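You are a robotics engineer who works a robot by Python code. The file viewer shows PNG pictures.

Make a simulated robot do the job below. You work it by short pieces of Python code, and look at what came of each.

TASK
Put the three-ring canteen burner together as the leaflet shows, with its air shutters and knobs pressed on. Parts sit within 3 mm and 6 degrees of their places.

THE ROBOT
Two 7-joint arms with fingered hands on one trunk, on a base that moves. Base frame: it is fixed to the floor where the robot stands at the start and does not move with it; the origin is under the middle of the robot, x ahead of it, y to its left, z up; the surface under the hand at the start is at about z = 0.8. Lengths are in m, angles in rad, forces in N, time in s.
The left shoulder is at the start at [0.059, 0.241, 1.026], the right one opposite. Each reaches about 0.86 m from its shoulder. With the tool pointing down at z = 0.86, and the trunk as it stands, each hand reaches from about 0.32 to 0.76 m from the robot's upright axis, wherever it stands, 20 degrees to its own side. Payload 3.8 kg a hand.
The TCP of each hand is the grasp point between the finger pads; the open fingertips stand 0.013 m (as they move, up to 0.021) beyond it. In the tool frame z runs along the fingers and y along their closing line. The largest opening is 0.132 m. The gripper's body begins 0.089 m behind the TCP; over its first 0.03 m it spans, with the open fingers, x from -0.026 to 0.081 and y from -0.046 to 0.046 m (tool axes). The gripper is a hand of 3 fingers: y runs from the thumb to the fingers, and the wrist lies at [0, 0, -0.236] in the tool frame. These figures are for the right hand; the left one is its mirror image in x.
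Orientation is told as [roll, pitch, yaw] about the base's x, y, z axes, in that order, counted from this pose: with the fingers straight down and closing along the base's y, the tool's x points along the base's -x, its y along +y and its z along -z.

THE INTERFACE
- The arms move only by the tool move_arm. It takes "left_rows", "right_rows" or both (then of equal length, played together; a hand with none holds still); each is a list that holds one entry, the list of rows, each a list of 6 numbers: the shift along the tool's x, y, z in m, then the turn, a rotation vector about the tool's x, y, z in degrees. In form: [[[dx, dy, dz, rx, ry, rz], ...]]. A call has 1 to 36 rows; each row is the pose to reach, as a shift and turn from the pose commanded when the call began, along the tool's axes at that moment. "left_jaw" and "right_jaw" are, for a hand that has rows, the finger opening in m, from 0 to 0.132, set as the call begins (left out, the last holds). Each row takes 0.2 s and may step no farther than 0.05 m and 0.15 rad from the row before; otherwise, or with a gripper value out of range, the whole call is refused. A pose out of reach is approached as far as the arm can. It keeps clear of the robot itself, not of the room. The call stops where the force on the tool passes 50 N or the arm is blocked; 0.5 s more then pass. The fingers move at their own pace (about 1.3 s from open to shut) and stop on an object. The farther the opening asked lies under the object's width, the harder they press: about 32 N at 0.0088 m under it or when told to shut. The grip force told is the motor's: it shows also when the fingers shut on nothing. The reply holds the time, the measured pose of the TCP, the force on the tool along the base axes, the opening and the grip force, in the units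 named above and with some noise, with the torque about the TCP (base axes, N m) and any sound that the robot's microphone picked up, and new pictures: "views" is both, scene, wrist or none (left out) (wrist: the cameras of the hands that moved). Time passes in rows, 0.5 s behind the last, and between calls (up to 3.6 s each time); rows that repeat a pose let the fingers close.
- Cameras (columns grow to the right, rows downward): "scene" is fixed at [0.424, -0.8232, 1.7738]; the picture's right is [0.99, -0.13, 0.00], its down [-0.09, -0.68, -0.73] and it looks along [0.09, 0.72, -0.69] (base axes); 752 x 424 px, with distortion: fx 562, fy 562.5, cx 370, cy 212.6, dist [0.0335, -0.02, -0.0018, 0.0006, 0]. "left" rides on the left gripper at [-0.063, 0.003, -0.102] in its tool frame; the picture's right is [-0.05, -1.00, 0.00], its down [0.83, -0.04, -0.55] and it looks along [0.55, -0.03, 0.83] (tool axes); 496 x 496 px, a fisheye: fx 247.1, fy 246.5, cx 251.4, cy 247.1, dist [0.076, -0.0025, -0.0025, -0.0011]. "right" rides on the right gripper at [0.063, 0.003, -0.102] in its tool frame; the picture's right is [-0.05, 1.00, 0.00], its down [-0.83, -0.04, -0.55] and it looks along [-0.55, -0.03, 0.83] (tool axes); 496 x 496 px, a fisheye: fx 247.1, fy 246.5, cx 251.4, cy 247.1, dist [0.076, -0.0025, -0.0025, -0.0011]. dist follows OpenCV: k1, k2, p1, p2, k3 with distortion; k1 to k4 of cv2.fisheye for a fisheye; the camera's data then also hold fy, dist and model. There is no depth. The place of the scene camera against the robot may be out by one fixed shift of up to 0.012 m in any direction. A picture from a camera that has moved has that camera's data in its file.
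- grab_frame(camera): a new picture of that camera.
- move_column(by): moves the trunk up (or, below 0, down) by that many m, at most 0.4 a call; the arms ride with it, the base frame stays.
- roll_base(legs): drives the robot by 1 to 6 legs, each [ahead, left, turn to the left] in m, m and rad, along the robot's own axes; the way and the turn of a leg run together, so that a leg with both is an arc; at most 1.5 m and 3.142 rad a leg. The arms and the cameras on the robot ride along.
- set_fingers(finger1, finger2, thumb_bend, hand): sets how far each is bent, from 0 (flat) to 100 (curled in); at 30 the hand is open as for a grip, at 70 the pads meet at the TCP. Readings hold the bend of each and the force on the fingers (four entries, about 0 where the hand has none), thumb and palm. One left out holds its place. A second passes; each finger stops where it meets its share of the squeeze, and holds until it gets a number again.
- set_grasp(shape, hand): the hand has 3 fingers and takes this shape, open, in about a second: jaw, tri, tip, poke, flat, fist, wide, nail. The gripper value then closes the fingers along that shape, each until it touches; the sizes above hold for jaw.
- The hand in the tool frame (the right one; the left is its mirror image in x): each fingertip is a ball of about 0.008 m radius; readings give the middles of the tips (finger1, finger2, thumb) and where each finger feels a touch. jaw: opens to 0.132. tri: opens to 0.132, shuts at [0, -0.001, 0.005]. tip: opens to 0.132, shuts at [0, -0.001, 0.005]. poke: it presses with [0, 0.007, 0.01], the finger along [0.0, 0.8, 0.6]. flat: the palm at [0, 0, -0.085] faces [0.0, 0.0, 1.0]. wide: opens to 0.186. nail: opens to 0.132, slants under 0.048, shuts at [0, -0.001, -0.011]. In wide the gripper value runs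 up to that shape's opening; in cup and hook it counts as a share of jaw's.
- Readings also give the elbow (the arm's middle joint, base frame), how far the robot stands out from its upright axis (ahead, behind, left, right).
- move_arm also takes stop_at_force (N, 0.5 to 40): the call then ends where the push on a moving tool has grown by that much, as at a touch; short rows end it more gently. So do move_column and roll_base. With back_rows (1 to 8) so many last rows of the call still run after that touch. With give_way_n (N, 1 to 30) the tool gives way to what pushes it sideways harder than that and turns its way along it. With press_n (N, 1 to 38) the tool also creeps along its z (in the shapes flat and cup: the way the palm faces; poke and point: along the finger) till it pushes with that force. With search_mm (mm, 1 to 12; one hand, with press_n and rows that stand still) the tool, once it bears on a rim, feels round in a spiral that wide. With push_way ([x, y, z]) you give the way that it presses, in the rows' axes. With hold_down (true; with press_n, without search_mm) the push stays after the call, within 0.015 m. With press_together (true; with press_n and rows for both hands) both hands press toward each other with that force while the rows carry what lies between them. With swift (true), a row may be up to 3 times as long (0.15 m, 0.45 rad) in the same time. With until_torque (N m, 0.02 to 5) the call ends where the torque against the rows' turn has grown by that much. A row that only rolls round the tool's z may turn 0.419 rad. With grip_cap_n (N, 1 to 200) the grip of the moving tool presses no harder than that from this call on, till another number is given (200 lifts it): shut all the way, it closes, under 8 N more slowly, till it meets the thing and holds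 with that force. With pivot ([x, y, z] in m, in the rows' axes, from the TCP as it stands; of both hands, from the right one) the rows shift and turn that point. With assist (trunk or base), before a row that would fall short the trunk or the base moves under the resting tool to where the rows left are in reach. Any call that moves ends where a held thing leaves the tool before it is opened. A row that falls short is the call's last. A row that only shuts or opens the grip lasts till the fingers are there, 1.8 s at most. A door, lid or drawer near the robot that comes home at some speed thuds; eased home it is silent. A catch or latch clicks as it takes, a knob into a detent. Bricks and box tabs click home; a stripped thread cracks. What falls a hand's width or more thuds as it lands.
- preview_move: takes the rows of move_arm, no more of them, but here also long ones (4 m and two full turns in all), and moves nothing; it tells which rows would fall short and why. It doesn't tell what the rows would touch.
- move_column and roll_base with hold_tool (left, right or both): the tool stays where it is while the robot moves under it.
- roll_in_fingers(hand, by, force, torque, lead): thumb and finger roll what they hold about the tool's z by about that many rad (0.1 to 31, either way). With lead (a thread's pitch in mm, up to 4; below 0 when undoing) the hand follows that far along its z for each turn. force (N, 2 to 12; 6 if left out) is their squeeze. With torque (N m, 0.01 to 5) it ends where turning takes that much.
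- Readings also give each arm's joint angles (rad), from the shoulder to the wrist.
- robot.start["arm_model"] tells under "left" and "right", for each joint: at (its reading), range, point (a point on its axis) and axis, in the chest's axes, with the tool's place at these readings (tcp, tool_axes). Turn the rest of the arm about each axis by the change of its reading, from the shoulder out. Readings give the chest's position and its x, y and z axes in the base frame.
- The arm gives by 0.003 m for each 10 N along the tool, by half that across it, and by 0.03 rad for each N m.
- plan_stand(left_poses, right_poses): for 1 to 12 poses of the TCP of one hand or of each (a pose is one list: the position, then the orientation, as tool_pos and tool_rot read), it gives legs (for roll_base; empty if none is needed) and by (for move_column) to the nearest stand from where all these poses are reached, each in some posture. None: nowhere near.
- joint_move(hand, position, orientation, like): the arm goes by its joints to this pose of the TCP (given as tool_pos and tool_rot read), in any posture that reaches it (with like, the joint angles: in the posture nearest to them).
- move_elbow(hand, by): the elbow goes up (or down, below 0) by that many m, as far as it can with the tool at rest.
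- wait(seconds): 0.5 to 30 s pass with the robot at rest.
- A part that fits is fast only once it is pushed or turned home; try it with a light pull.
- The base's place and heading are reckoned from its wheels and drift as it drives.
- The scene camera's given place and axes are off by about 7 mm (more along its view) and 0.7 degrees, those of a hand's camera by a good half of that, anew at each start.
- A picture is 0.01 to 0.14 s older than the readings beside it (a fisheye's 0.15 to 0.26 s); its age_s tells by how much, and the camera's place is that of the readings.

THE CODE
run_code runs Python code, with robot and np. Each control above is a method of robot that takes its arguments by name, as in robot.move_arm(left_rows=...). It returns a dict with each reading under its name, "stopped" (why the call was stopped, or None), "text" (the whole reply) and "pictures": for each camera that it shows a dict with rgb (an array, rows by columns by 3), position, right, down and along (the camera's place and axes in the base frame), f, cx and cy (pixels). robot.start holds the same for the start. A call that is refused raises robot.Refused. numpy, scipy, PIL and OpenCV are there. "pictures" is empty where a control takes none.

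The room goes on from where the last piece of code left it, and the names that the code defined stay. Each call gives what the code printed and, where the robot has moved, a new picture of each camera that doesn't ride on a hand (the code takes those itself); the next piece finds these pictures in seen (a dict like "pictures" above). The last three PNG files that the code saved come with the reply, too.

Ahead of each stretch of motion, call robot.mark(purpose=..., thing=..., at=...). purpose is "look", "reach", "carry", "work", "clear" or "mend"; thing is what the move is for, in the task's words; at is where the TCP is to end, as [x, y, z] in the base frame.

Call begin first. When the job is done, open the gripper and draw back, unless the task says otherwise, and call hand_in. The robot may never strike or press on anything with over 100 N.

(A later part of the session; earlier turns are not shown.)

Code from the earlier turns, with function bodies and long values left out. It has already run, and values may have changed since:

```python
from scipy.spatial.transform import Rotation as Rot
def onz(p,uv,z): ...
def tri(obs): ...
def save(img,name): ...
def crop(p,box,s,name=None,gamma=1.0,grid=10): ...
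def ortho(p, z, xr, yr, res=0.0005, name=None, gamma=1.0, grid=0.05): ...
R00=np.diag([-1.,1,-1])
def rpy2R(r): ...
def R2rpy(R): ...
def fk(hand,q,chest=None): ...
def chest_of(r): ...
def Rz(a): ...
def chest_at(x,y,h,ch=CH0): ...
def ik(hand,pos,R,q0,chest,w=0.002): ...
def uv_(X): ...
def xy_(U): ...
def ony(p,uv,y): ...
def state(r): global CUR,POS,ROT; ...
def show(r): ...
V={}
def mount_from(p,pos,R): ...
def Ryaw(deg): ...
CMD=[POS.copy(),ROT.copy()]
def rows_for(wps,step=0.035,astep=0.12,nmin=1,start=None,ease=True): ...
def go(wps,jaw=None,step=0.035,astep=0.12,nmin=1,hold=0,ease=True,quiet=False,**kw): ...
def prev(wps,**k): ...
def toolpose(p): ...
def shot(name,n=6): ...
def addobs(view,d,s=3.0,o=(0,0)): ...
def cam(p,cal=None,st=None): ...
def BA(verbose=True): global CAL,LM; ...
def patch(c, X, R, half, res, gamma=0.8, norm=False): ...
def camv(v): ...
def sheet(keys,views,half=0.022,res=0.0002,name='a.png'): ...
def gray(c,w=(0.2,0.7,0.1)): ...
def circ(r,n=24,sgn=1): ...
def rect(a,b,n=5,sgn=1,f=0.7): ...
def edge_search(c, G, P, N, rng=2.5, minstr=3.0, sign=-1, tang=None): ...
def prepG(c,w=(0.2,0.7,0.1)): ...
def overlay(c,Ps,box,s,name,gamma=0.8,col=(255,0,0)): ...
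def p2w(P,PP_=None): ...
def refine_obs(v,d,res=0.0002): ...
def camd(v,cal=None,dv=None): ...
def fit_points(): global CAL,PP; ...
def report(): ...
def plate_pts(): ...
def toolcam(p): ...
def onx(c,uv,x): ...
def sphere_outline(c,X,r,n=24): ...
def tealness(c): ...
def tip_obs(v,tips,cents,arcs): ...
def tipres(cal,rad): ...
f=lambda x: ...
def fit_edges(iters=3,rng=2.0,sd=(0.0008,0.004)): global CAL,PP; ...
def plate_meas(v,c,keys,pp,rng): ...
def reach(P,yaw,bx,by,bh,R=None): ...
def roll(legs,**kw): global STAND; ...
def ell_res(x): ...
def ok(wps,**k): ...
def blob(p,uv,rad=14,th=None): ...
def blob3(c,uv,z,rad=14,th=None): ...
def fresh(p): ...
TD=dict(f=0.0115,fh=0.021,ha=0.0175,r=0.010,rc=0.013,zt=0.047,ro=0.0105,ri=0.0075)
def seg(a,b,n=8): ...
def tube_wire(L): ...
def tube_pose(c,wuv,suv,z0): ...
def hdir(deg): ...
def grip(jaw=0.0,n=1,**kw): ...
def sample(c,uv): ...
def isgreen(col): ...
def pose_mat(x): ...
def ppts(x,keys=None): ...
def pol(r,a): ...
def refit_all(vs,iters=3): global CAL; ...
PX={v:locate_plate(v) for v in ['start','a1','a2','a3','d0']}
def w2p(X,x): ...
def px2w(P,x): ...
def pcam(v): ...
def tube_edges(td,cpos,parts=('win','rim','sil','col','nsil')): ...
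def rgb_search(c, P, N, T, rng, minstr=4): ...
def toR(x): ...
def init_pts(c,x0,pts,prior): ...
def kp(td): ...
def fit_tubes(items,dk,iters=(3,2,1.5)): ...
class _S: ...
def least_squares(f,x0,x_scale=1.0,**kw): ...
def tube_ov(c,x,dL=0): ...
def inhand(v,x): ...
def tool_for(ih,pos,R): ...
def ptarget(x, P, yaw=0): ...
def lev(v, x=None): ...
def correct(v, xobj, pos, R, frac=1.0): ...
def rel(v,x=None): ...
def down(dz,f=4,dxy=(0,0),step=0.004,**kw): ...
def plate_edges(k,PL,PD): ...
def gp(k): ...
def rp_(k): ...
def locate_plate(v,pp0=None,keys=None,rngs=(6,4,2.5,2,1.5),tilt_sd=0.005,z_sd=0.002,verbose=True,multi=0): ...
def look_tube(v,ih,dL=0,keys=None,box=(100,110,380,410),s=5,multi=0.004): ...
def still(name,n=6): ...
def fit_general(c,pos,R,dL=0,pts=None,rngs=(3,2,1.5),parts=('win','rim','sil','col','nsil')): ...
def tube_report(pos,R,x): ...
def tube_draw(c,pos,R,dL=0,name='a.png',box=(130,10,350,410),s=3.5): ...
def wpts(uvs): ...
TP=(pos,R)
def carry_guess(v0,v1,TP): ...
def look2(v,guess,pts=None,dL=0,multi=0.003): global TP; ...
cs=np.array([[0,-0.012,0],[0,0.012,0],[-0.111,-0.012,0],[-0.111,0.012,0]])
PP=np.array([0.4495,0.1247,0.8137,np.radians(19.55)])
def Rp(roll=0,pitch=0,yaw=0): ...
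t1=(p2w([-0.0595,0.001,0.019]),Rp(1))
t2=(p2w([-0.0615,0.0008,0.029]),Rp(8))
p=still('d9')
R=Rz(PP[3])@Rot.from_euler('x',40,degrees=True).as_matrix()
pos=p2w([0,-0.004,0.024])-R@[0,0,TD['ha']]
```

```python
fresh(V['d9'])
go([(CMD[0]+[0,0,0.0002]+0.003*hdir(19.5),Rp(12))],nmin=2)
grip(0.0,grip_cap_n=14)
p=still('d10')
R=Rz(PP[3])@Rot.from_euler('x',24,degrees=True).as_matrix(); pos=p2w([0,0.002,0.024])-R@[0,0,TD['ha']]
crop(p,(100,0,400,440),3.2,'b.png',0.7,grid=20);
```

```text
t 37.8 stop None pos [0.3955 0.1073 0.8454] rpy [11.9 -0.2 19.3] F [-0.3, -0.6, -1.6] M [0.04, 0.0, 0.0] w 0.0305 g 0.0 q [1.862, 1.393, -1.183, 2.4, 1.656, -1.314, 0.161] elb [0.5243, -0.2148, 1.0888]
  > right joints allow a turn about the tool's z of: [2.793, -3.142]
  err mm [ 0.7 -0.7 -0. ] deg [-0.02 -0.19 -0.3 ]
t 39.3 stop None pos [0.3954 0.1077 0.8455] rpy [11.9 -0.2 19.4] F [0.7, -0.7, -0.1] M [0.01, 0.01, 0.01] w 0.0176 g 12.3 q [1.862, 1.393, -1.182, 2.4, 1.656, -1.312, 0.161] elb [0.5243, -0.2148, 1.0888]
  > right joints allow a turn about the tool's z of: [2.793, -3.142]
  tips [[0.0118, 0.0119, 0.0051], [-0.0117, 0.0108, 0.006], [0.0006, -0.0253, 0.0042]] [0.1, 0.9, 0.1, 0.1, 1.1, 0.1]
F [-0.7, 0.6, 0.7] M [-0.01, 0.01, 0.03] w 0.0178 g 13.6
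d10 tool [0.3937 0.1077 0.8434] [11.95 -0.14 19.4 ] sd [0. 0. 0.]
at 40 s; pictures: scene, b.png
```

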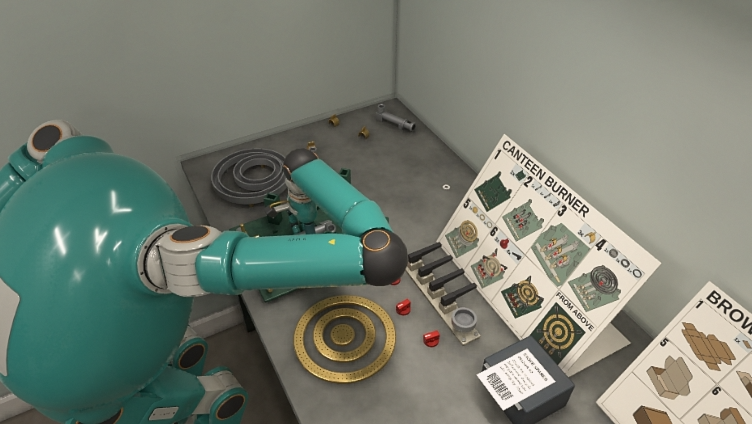

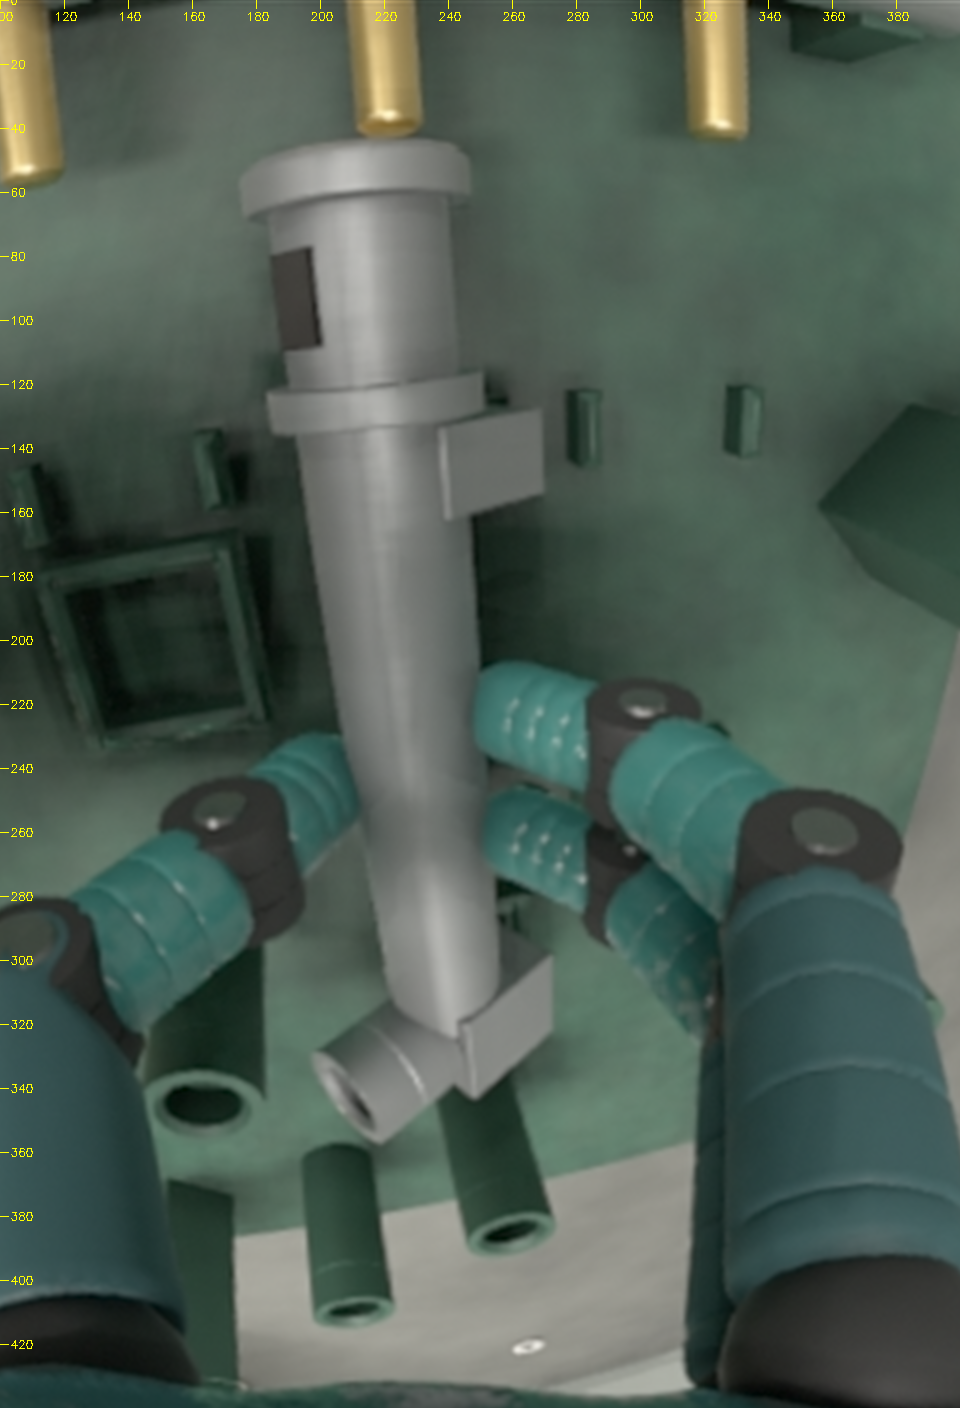

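```python
print(CUR['right_fingertips'],CUR['right_finger forces'],CUR.get('right_touch'))
p=shot('d10')
R=Rz(PP[3])@Rot.from_euler('x',52,degrees=True).as_matrix(); pos=p2w([0,-0.004,0.024])-R@[0,0,TD['ha']]
look2('d10',(pos,R),wpts([(184.3,79.3),(197.5,76.7),(200.5,108),(188.5,109.5)])+[((0,0,TD['zt']),(209,341.7))])
print((w2p(cs@TP[1].T+TP[0],PX['d10'])*1000).round(1))
tc=toolcam(p); print('PIP',onx(tc,(357.5,259.5),0.023),'thumb PIP',onx(tc,(107,292),0.011),'DIP',onx(tc,(300,219),0.0215))
```

```text
[[0.0119, 0.0094, 0.0054], [-0.0118, 0.0099, 0.0044], [0.0004, -0.0231, 0.0036]] [6.4, 5.7, 0.1, 0.0, 12.3, 0.0] [[0.0107, 0.0044, 0.0052], [-0.0111, 0.0054, 0.0054], [-0.0002, -0.0167, 0.004]]
d10 tool [0.3937 0.1077 0.8434] [11.95 -0.14 19.4 ] sd [0. 0. 0.]
plate d10 [0.4498 0.1258 0.8131] [19.37 -0.28  0.49] n 112 mad 0.3 score 290.0
mad 0.29 103
roll 53.8 pitch -0.2 yaw 0.2 axis at neck [ 1.6 -4.2 22.5] at saddle [-109.4   -4.7   22.2] foot [ 1.6  9.1 12.8]
axis in tool [-2.7 -7.3  6.1]
[[   1.7    2.     3.1]
 [   1.5   16.2   22.5]
 [-109.3    1.5    2.7]
 [-109.5   15.7   22.1]]
PIP [ 0.023       0.03815615 -0.04522858] thumb PIP [ 0.011      -0.05078615 -0.04311703] DIP [ 0.0215      0.02509617 -0.01346093]
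at 40 s; pictures: a.png
```

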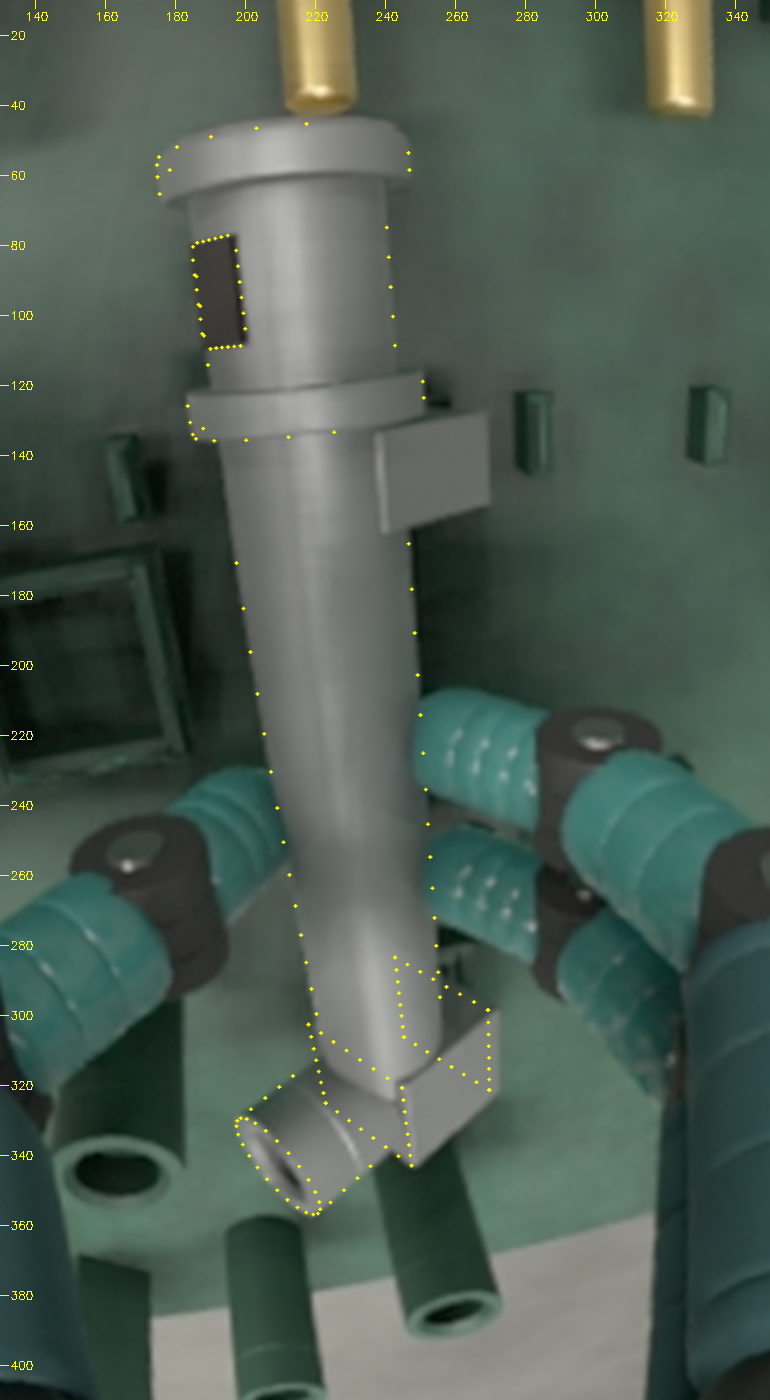

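```python
v='d10'; xq=PX[v]; p=V[v]; fresh(p)
ih=(p['tR'].T@(TP[0]-p['tp']),p['tR'].T@TP[1])
def tube_at(roll,bc,zc,a=0.0012,yaw=0.0):
    R=Rz(xq[3]+np.radians(yaw))@Rot.from_euler('x',roll,degrees=True).as_matrix()
    return px2w([a,bc,zc],xq)-R@[0,-0.012,0],R
w=[tool_for(ih,*tube_at(38,-0.004,0.0055)),tool_for(ih,*tube_at(19,-0.0100,0.0048))]
print([(t[0].round(4),np.degrees(R2rpy(t[1])).round(1)) for t in w])
if ok(w):
    go(w,astep=0.08)
    p=still('d11'); look2('d11',(p['tp']+p['tR']@ih[0],p['tR']@ih[1]))
    print((w2p(cs@TP[1].T+TP[0],PX['d11'])*1000).round(1)); crop(p,(0,0,496,440),3,'b.png',0.7,grid=20);
```

```text
[(array([0.3926, 0.1089, 0.8446]), array([-3.7, -0.6, 19.3])), (array([0.3919, 0.1109, 0.8402]), array([-22.7,  -0.5,  19.5]))]
t 41.8 stop None pos [0.3909 0.1117 0.8419] rpy [-22.5  -0.7  19.7] F [0.5, -0.1, -0.1] M [-0.05, 0.0, 0.03] w 0.0177 g 13.7 q [2.072, 0.909, -1.388, 2.091, 1.773, -1.843, 0.351] elb [0.5218, -0.0521, 1.0919]
  > right joints allow a turn about the tool's z of: [2.967, -3.316]
  err mm [-1.   0.8  1.7] deg [ 0.22 -0.07  0.17]
F [0.2, 0.6, 1.4] M [-0.01, 0.01, -0.02] w 0.0177 g 14.4
d11 tool [0.3909 0.1105 0.8413] [-22.55  -0.65  19.66] sd [0. 0. 0.]
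plate d11 [0.4483 0.1265 0.8143] [19.53  0.06  0.24] n 106 mad 0.31 score 293.0
mad 0.3 110
roll 19.6 pitch 0.1 yaw 0.0 axis at neck [ 1.2 -4.8 23.9] at saddle [-109.8   -4.8   24.2] foot [1.2 0.8 8.4]
axis in tool [-2.7 -7.2  6. ]
[[   1.1  -10.5    4.4]
 [   1.2   12.1   12.4]
 [-109.9  -10.6    4.6]
 [-109.8   12.    12.7]]
at 42 s; pictures: scene, a.png, b.png
```

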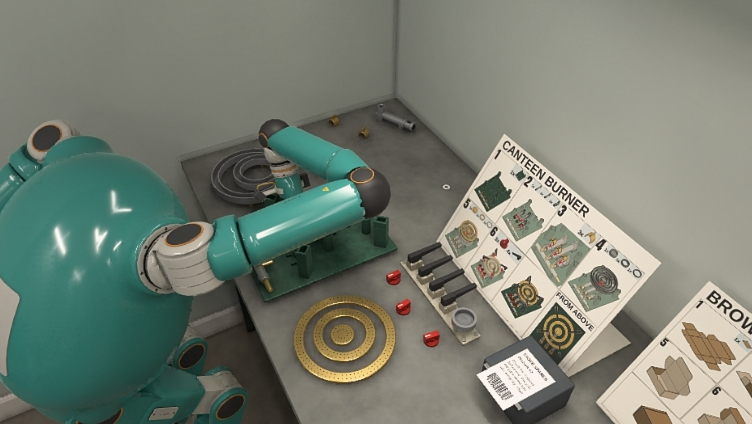

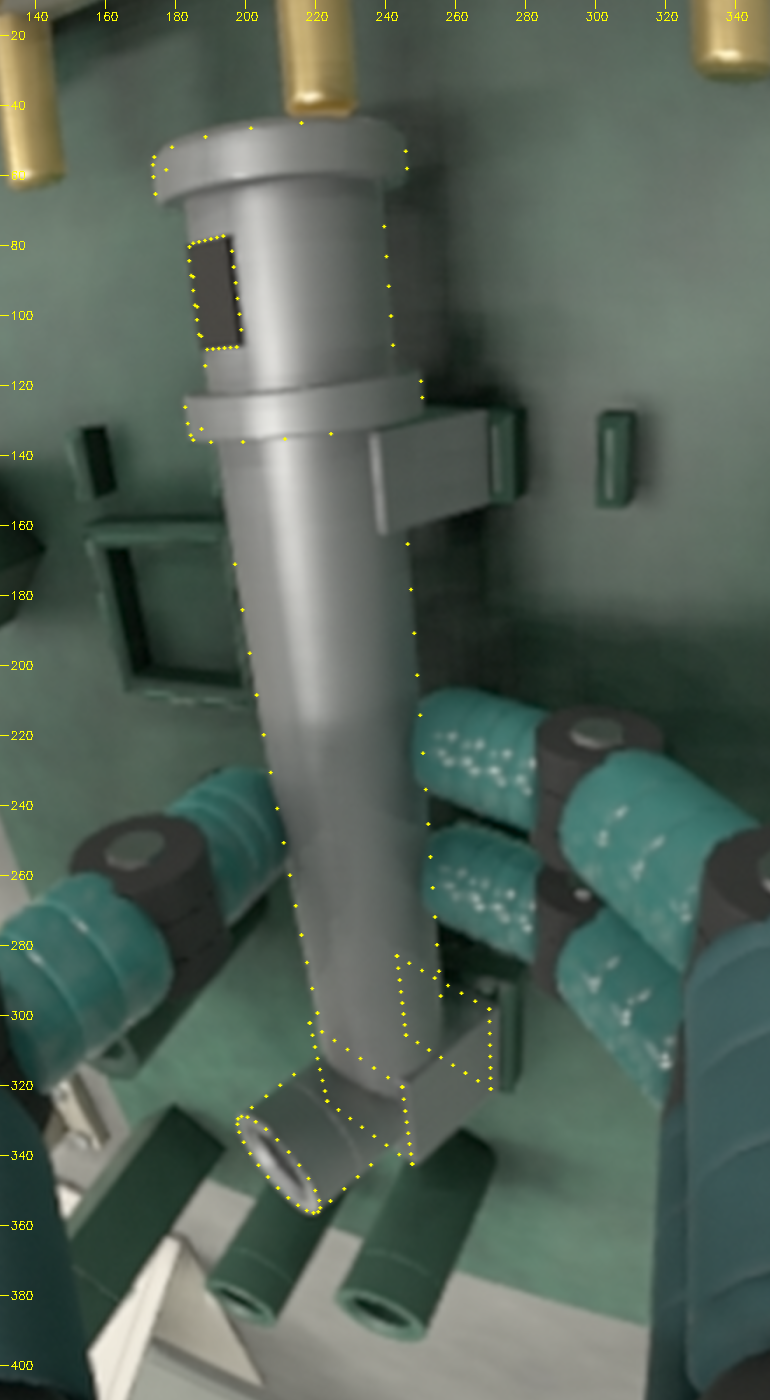

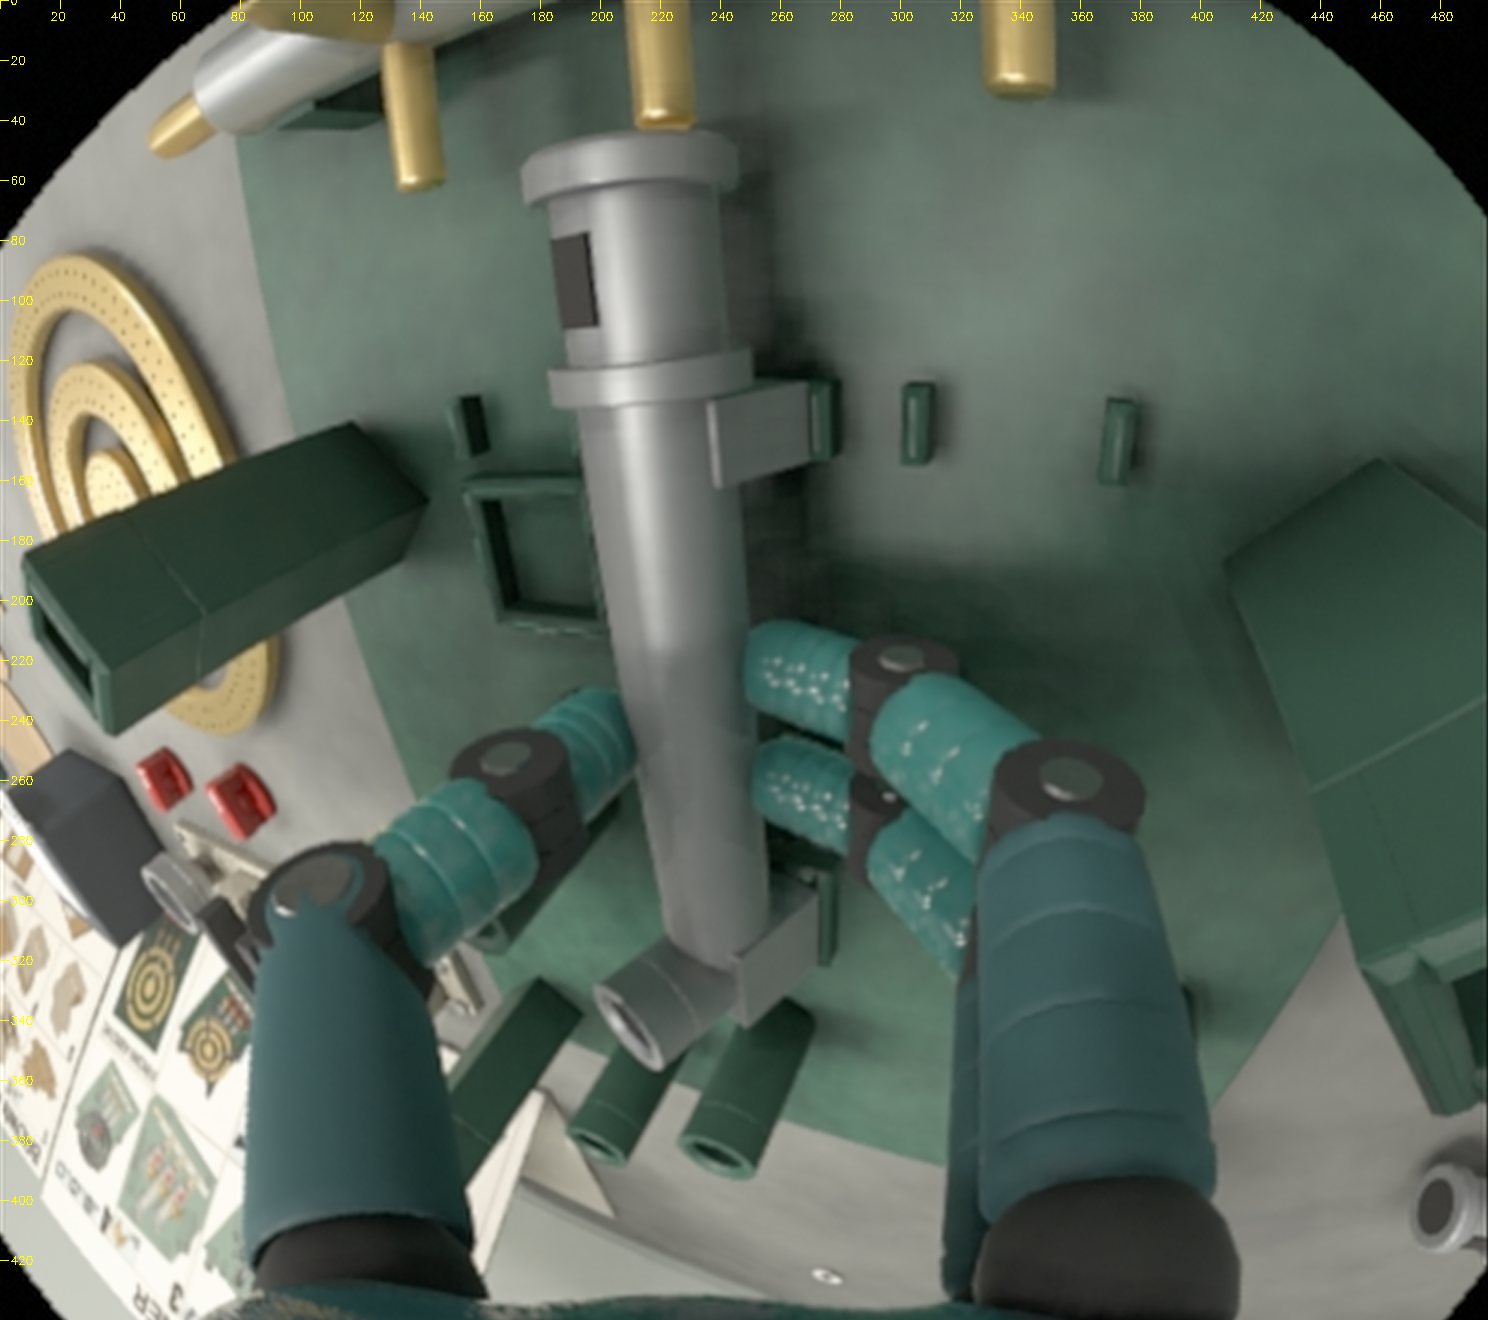

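```python
grip(0.031)
p=still('d12')
R=Rz(PP[3])@Rot.from_euler('x',3,degrees=True).as_matrix(); pos=p2w([0.001,0,0.005])
crop(p,(100,0,400,440),3.2,'b.png',0.7,grid=20);
look2('d12',(pos,R)); print((w2p(cs@TP[1].T+TP[0],PX['d12'])*1000).round(1))
```

```text
t 43.8 stop None pos [0.3924 0.1104 0.841 ] rpy [-22.5  -0.7  19.8] F [0.2, -2.1, 2.3] M [0.0, 0.0, -0.02] w 0.0303 g 0.1 q [2.07, 0.911, -1.388, 2.094, 1.772, -1.843, 0.353] elb [0.5226, -0.0537, 1.0887]
  > right joints allow a turn about the tool's z of: [2.967, -3.316]
  tips [[0.0116, 0.0241, 0.0059], [-0.0123, 0.0212, 0.0056], [0.0, -0.025, 0.004]] [0.0, 1.5, 0.0, 0.1, 0.2, 0.0]
F [-0.1, -2.7, 1.1] M [0.03, -0.01, 0.02] w 0.0303 g 0.0
d12 tool [0.3914 0.1105 0.8412] [-22.5   -0.71  19.61] sd [0. 0. 0.]
plate d12 [0.4488 0.127  0.8141] [19.45  0.07  0.22] n 115 mad 0.35 score 306.0
mad 0.47 55
roll -4.3 pitch 1.1 yaw -1.2 axis at neck [ 0.8 -7.1 20.7] at saddle [-110.2   -4.7   22.9] foot [ 0.4 -8.3  4.3]
axis in tool [-2.4 -6.8  8.4]
[[   0.2  -20.2    5.2]
 [   0.7    3.7    3.4]
 [-110.8  -17.8    7.3]
 [-110.3    6.1    5.5]]
at 44 s; pictures: scene, b.png, a.png
```

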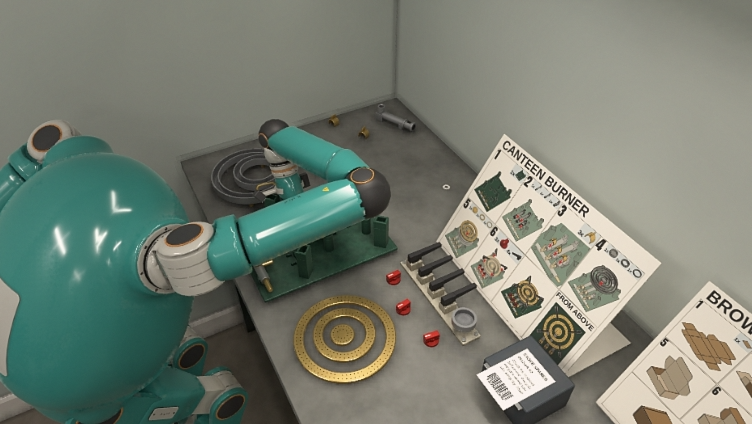

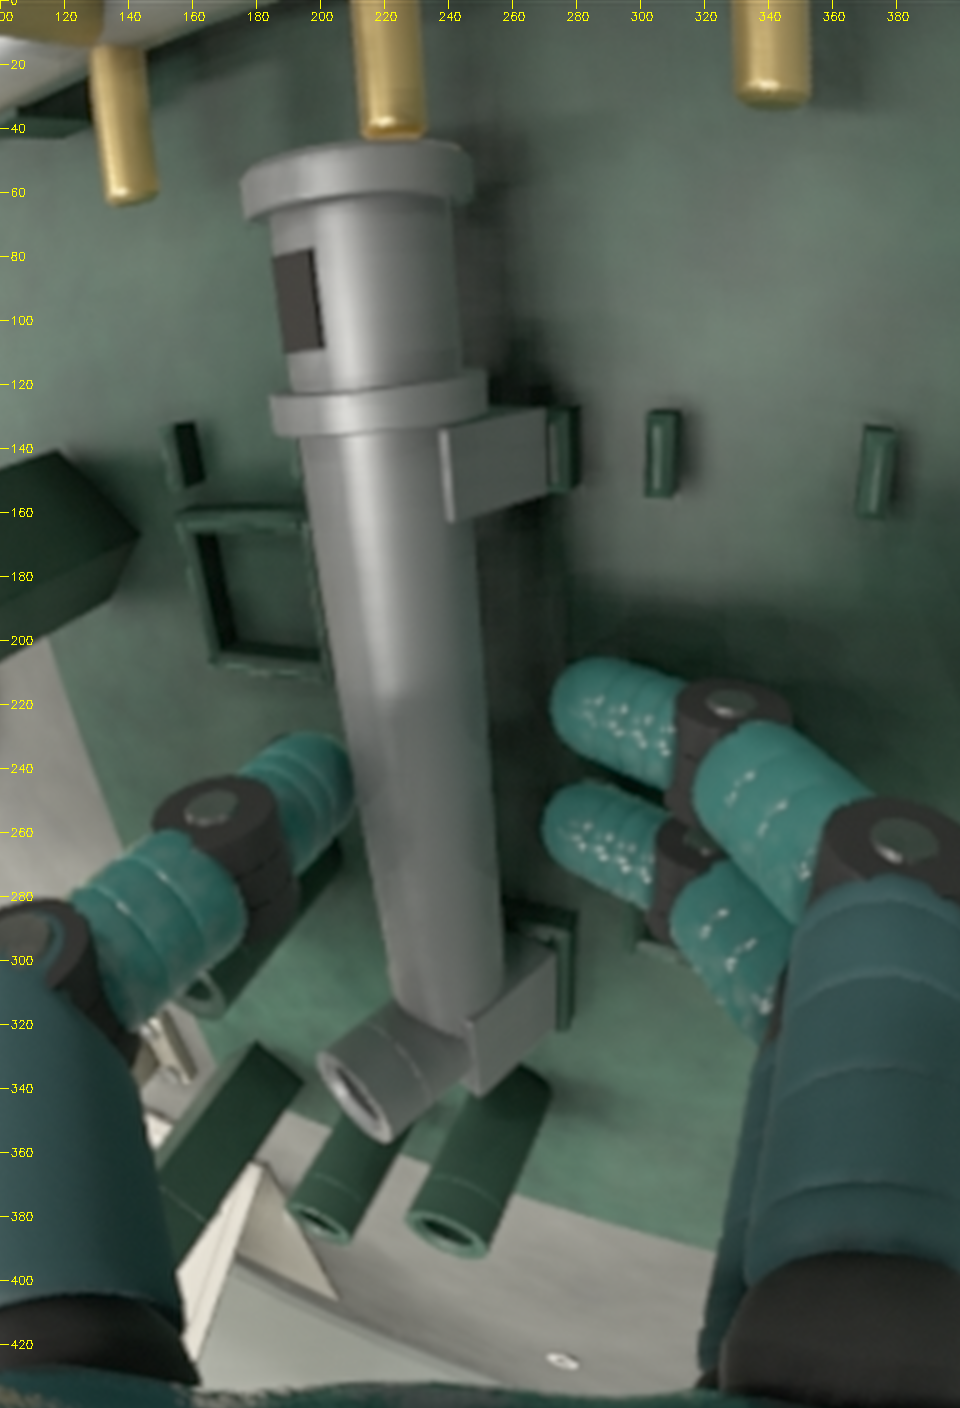

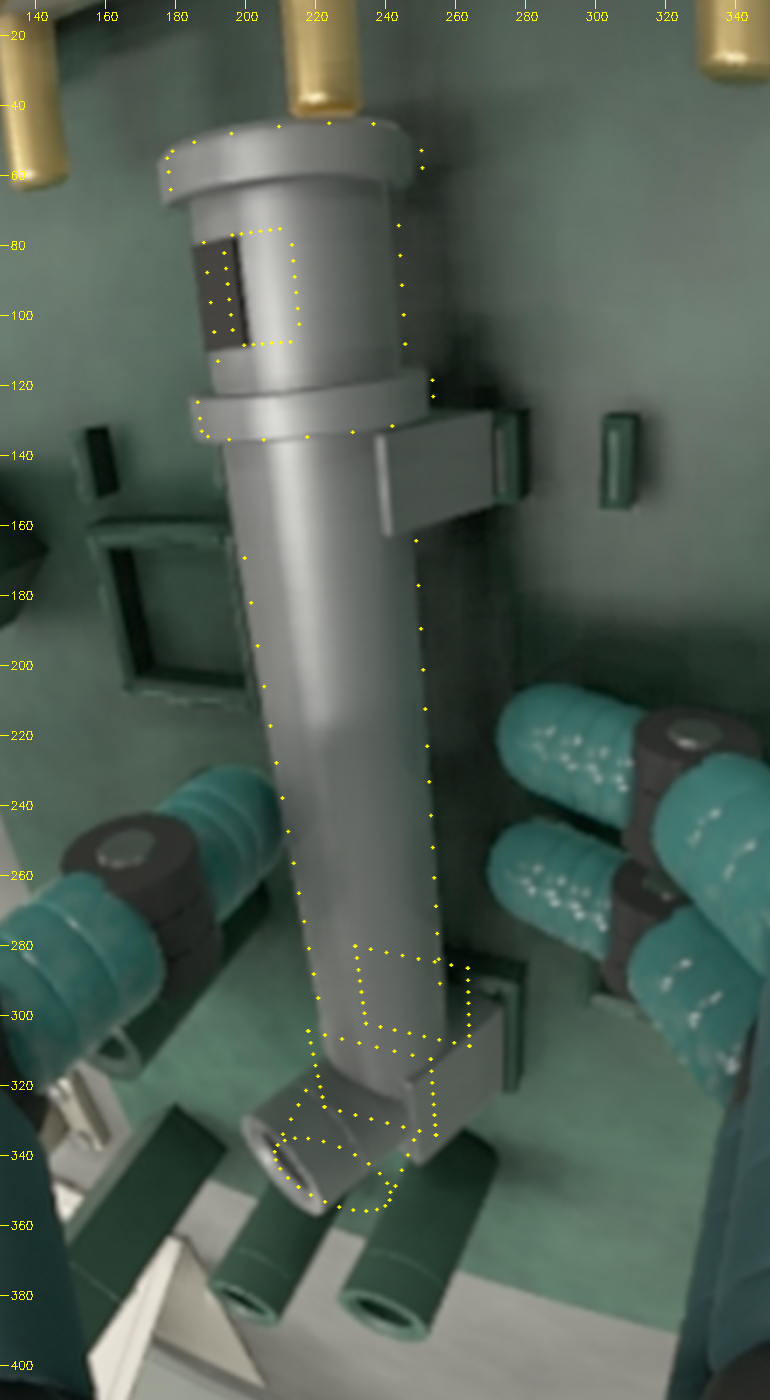

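```python
print(CUR['right_fingertips'],CUR['right_finger forces'],CUR.get('right_touch'))
p=shot('d12'); look2('d12',(p['tp']+p['tR']@ih[0],p['tR']@ih[1])); print((w2p(cs@TP[1].T+TP[0],PX['d12'])*1000).round(1))
c=camd('d12')
save(np.hstack([crop(c,(220,110,320,180),8,None,0.55),crop(c,(220,275,320,345),8,None,0.55)]),'b.png')
for t in CUR['right_touch']:
    if t: print(w2p(p['tp']+p['tR']@t,PX['d12']).round(4))
```

```text
[[0.0116, 0.0241, 0.0059], [-0.0123, 0.0212, 0.0056], [0.0, -0.025, 0.004]] [0.0, 2.2, 0.0, 0.0, 0.3, 0.0] [None, [-0.0141, 0.0314, 0.0074], None]
d12 tool [0.3914 0.1105 0.8412] [-22.5   -0.71  19.61] sd [0. 0. 0.]
plate d12 [0.4488 0.127  0.814 ] [19.46  0.06  0.24] n 112 mad 0.3 score 316.0
mad 0.22 113
roll 19.3 pitch 0.1 yaw 0.0 axis at neck [ 1.2 -4.7 23.9] at saddle [-109.8   -4.7   24.2] foot [1.2 0.8 8.4]
axis in tool [-2.9 -6.6  5.9]
[[   1.2  -10.5    4.4]
 [   1.2   12.1   12.3]
 [-109.8  -10.6    4.7]
 [-109.8   12.1   12.6]]
[-0.0454  0.0299  0.0082]
at 44 s; pictures: a.png, b.png
```

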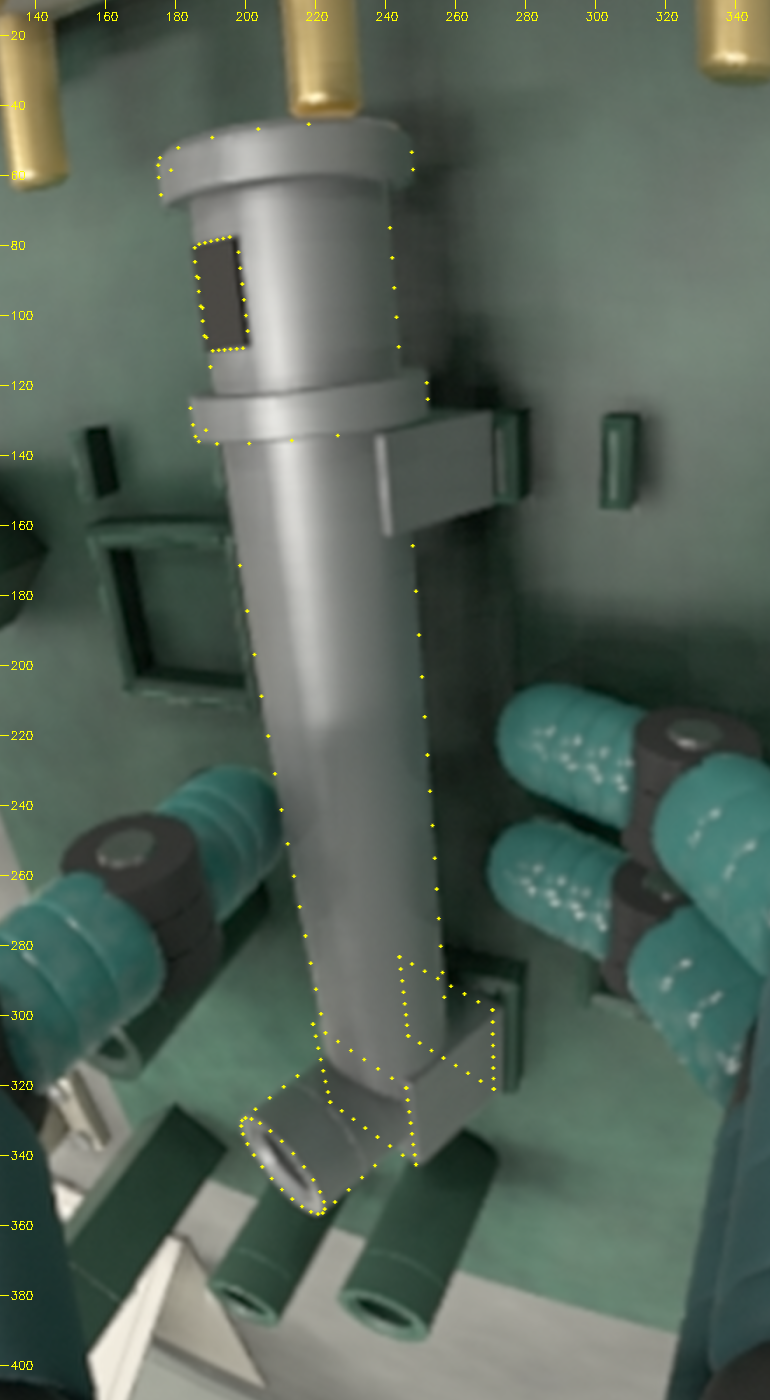

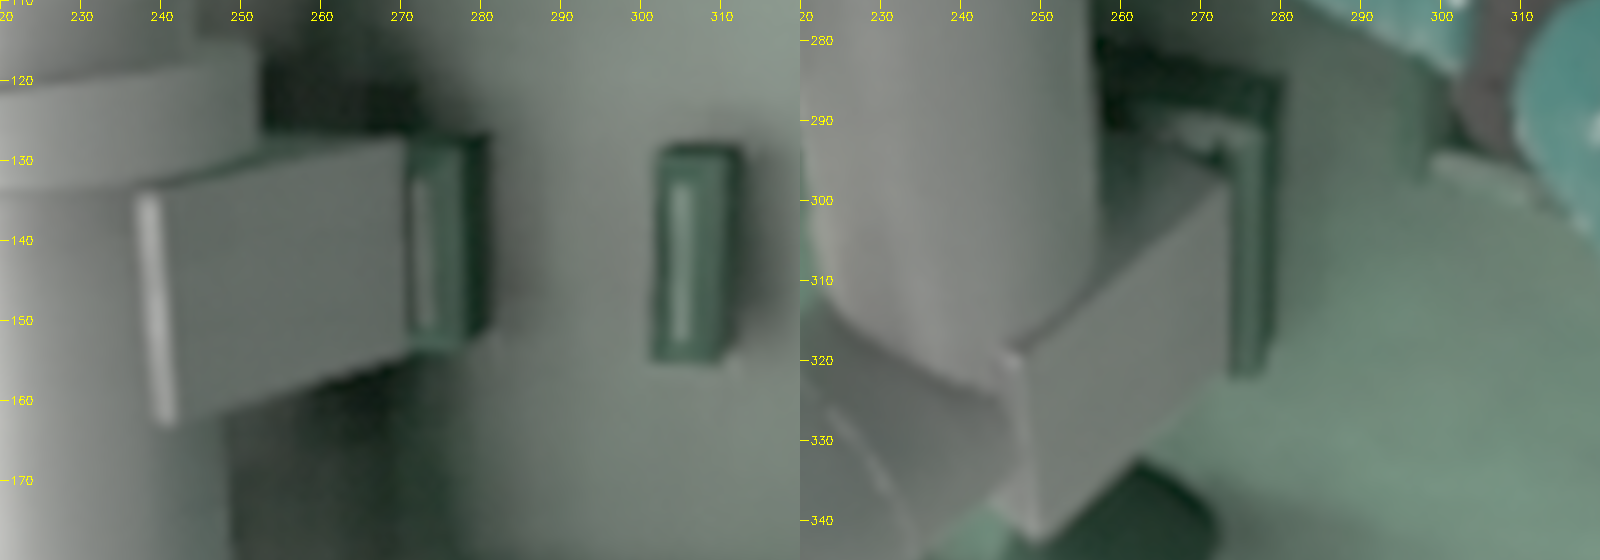

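```python
xq=PX['d12']; fresh(V['d12']); PP=xq[:4].copy()
ax=px2w([-0.0565,-0.0047,0.024],xq)
def about_axis(roll,dy=0.0007,dz=0.006): R=Rp(roll); return ax-R@[0,-dy,dz],R
go([about_axis(-8,0.002),about_axis(9)],astep=0.09)
grip(0.0)
p=still('d13'); print(CUR['right_finger forces'],CUR['right_fingertips'])
look2('d13',TP); print((w2p(cs@TP[1].T+TP[0],PX['d13'])*1000).round(1))
```

```text
t 46.0 stop None pos [0.3997 0.1042 0.8418] rpy [ 8.5 -0.1 19.3] F [-0.4, 0.0, -0.8] M [0.01, 0.01, -0.04] w 0.0307 g 0.0 q [1.852, 1.36, -1.161, 2.372, 1.667, -1.391, 0.161] elb [0.5264, -0.2051, 1.0838]
  > right joints allow a turn about the tool's z of: [2.793, -3.142]
  err mm [ 2.5  0.7 -2.5] deg [-0.42 -0.21 -0.15]
t 47.5 stop None pos [0.3995 0.1047 0.8417] rpy [ 9.2 -0.3 19.4] F [-0.1, 0.0, 0.8] M [0.01, -0.02, 0.0] w 0.0177 g 13.7 q [1.848, 1.365, -1.159, 2.377, 1.662, -1.384, 0.162] elb [0.5268, -0.2093, 1.0823]
  > right joints allow a turn about the tool's z of: [2.793, -3.142]
  tips [[0.0122, 0.016, 0.0051], [-0.0124, 0.0167, 0.0052], [0.0002, -0.0159, 0.0041]] [6.5, 5.7, 0.0, 0.0, 12.3, 0.0]
F [-0.6, -1.0, 0.7] M [-0.01, 0.01, 0.01] w 0.0178 g 14.1
d13 tool [0.3993 0.1036 0.8438] [ 9.01 -0.23 19.44] sd [0. 0. 0.]
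[6.5, 5.7, 0.0, 0.0, 12.4, 0.1] [[0.0122, 0.016, 0.0051], [-0.0124, 0.0167, 0.0052], [0.0002, -0.0159, 0.0041]]
plate d13 [0.4504 0.1254 0.8142] [19.41 -0.15  0.38] n 105 mad 0.32 score 271.0
mad 0.18 112
roll 20.6 pitch -0.7 yaw 0.6 axis at neck [ 0.7 -2.9 25.3] at saddle [-110.3   -4.1   24. ] foot [0.9 2.9 9.9]
axis in tool [ 1.6 -0.6  4.5]
[[   1.    -8.3    5.7]
 [   0.7   14.1   14.1]
 [-110.    -9.5    4.3]
 [-110.3   13.    12.8]]
at 48 s; pictures: scene, a.png
```

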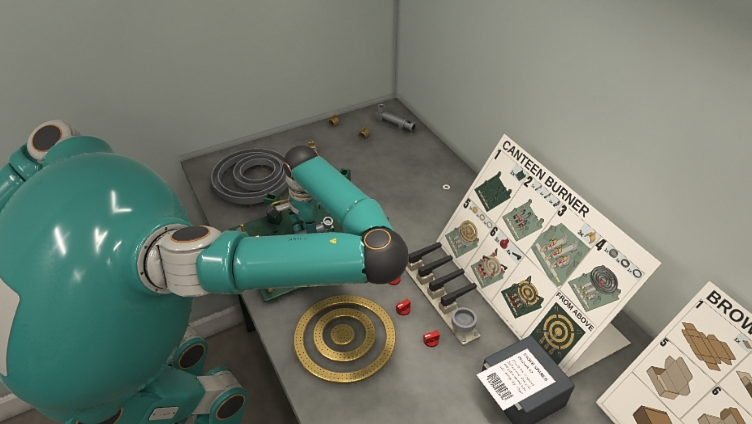

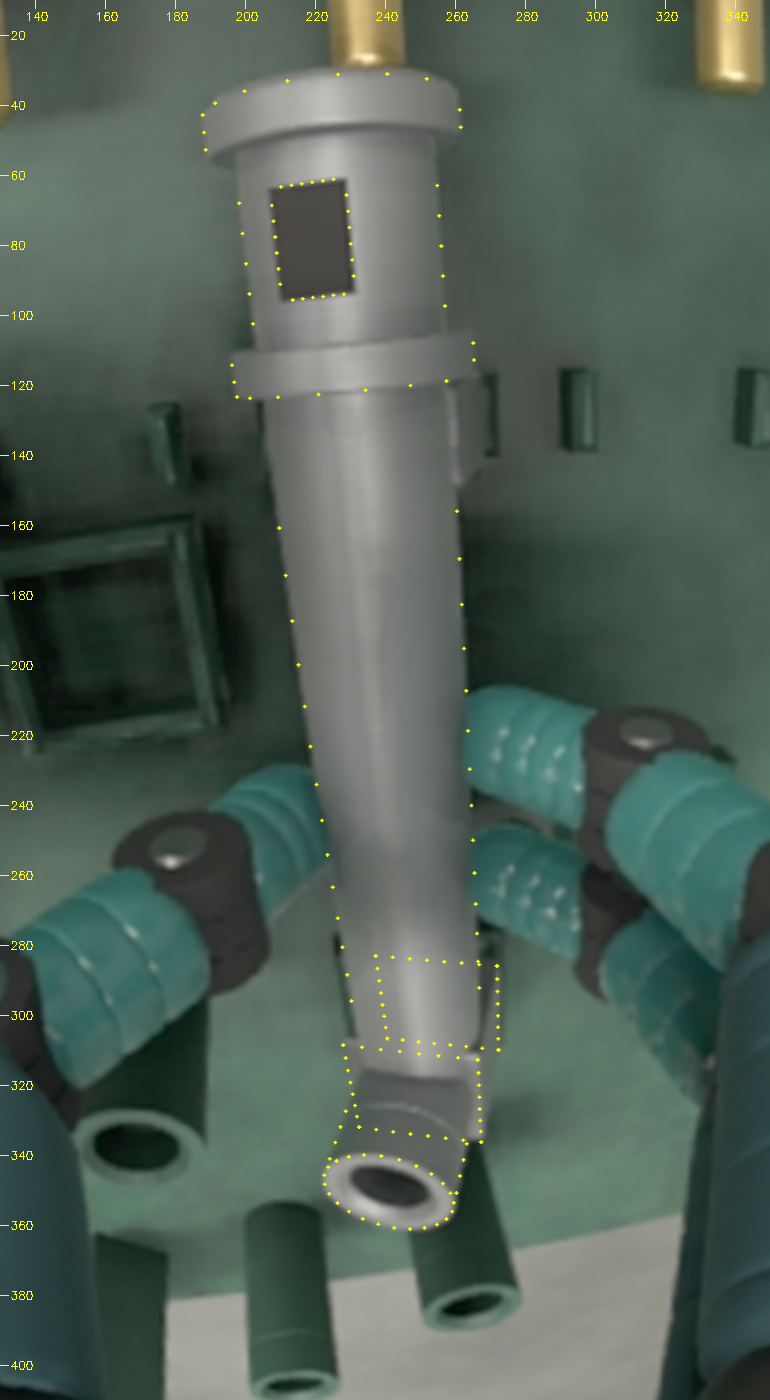

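```python
v='d13'; xq=PX[v]; p=V[v]; fresh(p)
ih=(p['tR'].T@(TP[0]-p['tp']),p['tR'].T@TP[1])
w=[tool_for(ih,*tube_at(12,-0.0105,0.0105,a=0.0008)),tool_for(ih,*tube_at(0,-0.012,0.0135,a=0.0008))]
go(w,astep=0.08)
p=still('d14'); look2('d14',(p['tp']+p['tR']@ih[0],p['tR']@ih[1])); print((w2p(cs@TP[1].T+TP[0],PX['d14'])*1000).round(1))
c=camd('d14'); overlay(c,ppts(PX['d14']),(120,100,380,340),5.5,'b.png',0.55);
```

```text
t 49.5 stop None pos [0.3976 0.1083 0.8477] rpy [-11.6  -0.1  18.8] F [0.1, 0.2, -1.6] M [0.02, 0.0, 0.01] w 0.0178 g 13.9 q [2.009, 1.063, -1.278, 2.192, 1.744, -1.733, 0.305] elb [0.5322, -0.1022, 1.0854]
  > right joints allow a turn about the tool's z of: [2.793, -3.316]
  err mm [ 0.  -0.1 -0.8] deg [-0.06  0.04 -0.07]
F [-0.2, 0.3, -0.9] M [0.05, 0.01, 0.03] w 0.0178 g 14.0
d14 tool [0.3964 0.1084 0.848 ] [-11.6   -0.04  18.78] sd [0. 0. 0.]
plate d14 [0.4488 0.1263 0.8143] [19.62  0.13  0.17] n 99 mad 0.32 score 259.0
mad 0.18 113
roll -0.1 pitch -0.7 yaw -0.3 axis at neck [ 1.  -0.9 30. ] at saddle [-110.    -0.3   28.6] foot [ 1.2 -0.9 13.5]
axis in tool [ 1.5 -0.5  4.6]
[[   1.2  -12.9   13.6]
 [   1.3   11.1   13.5]
 [-109.8  -12.3   12.2]
 [-109.7   11.7   12.1]]
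at 50 s; pictures: scene, a.png, b.png
```

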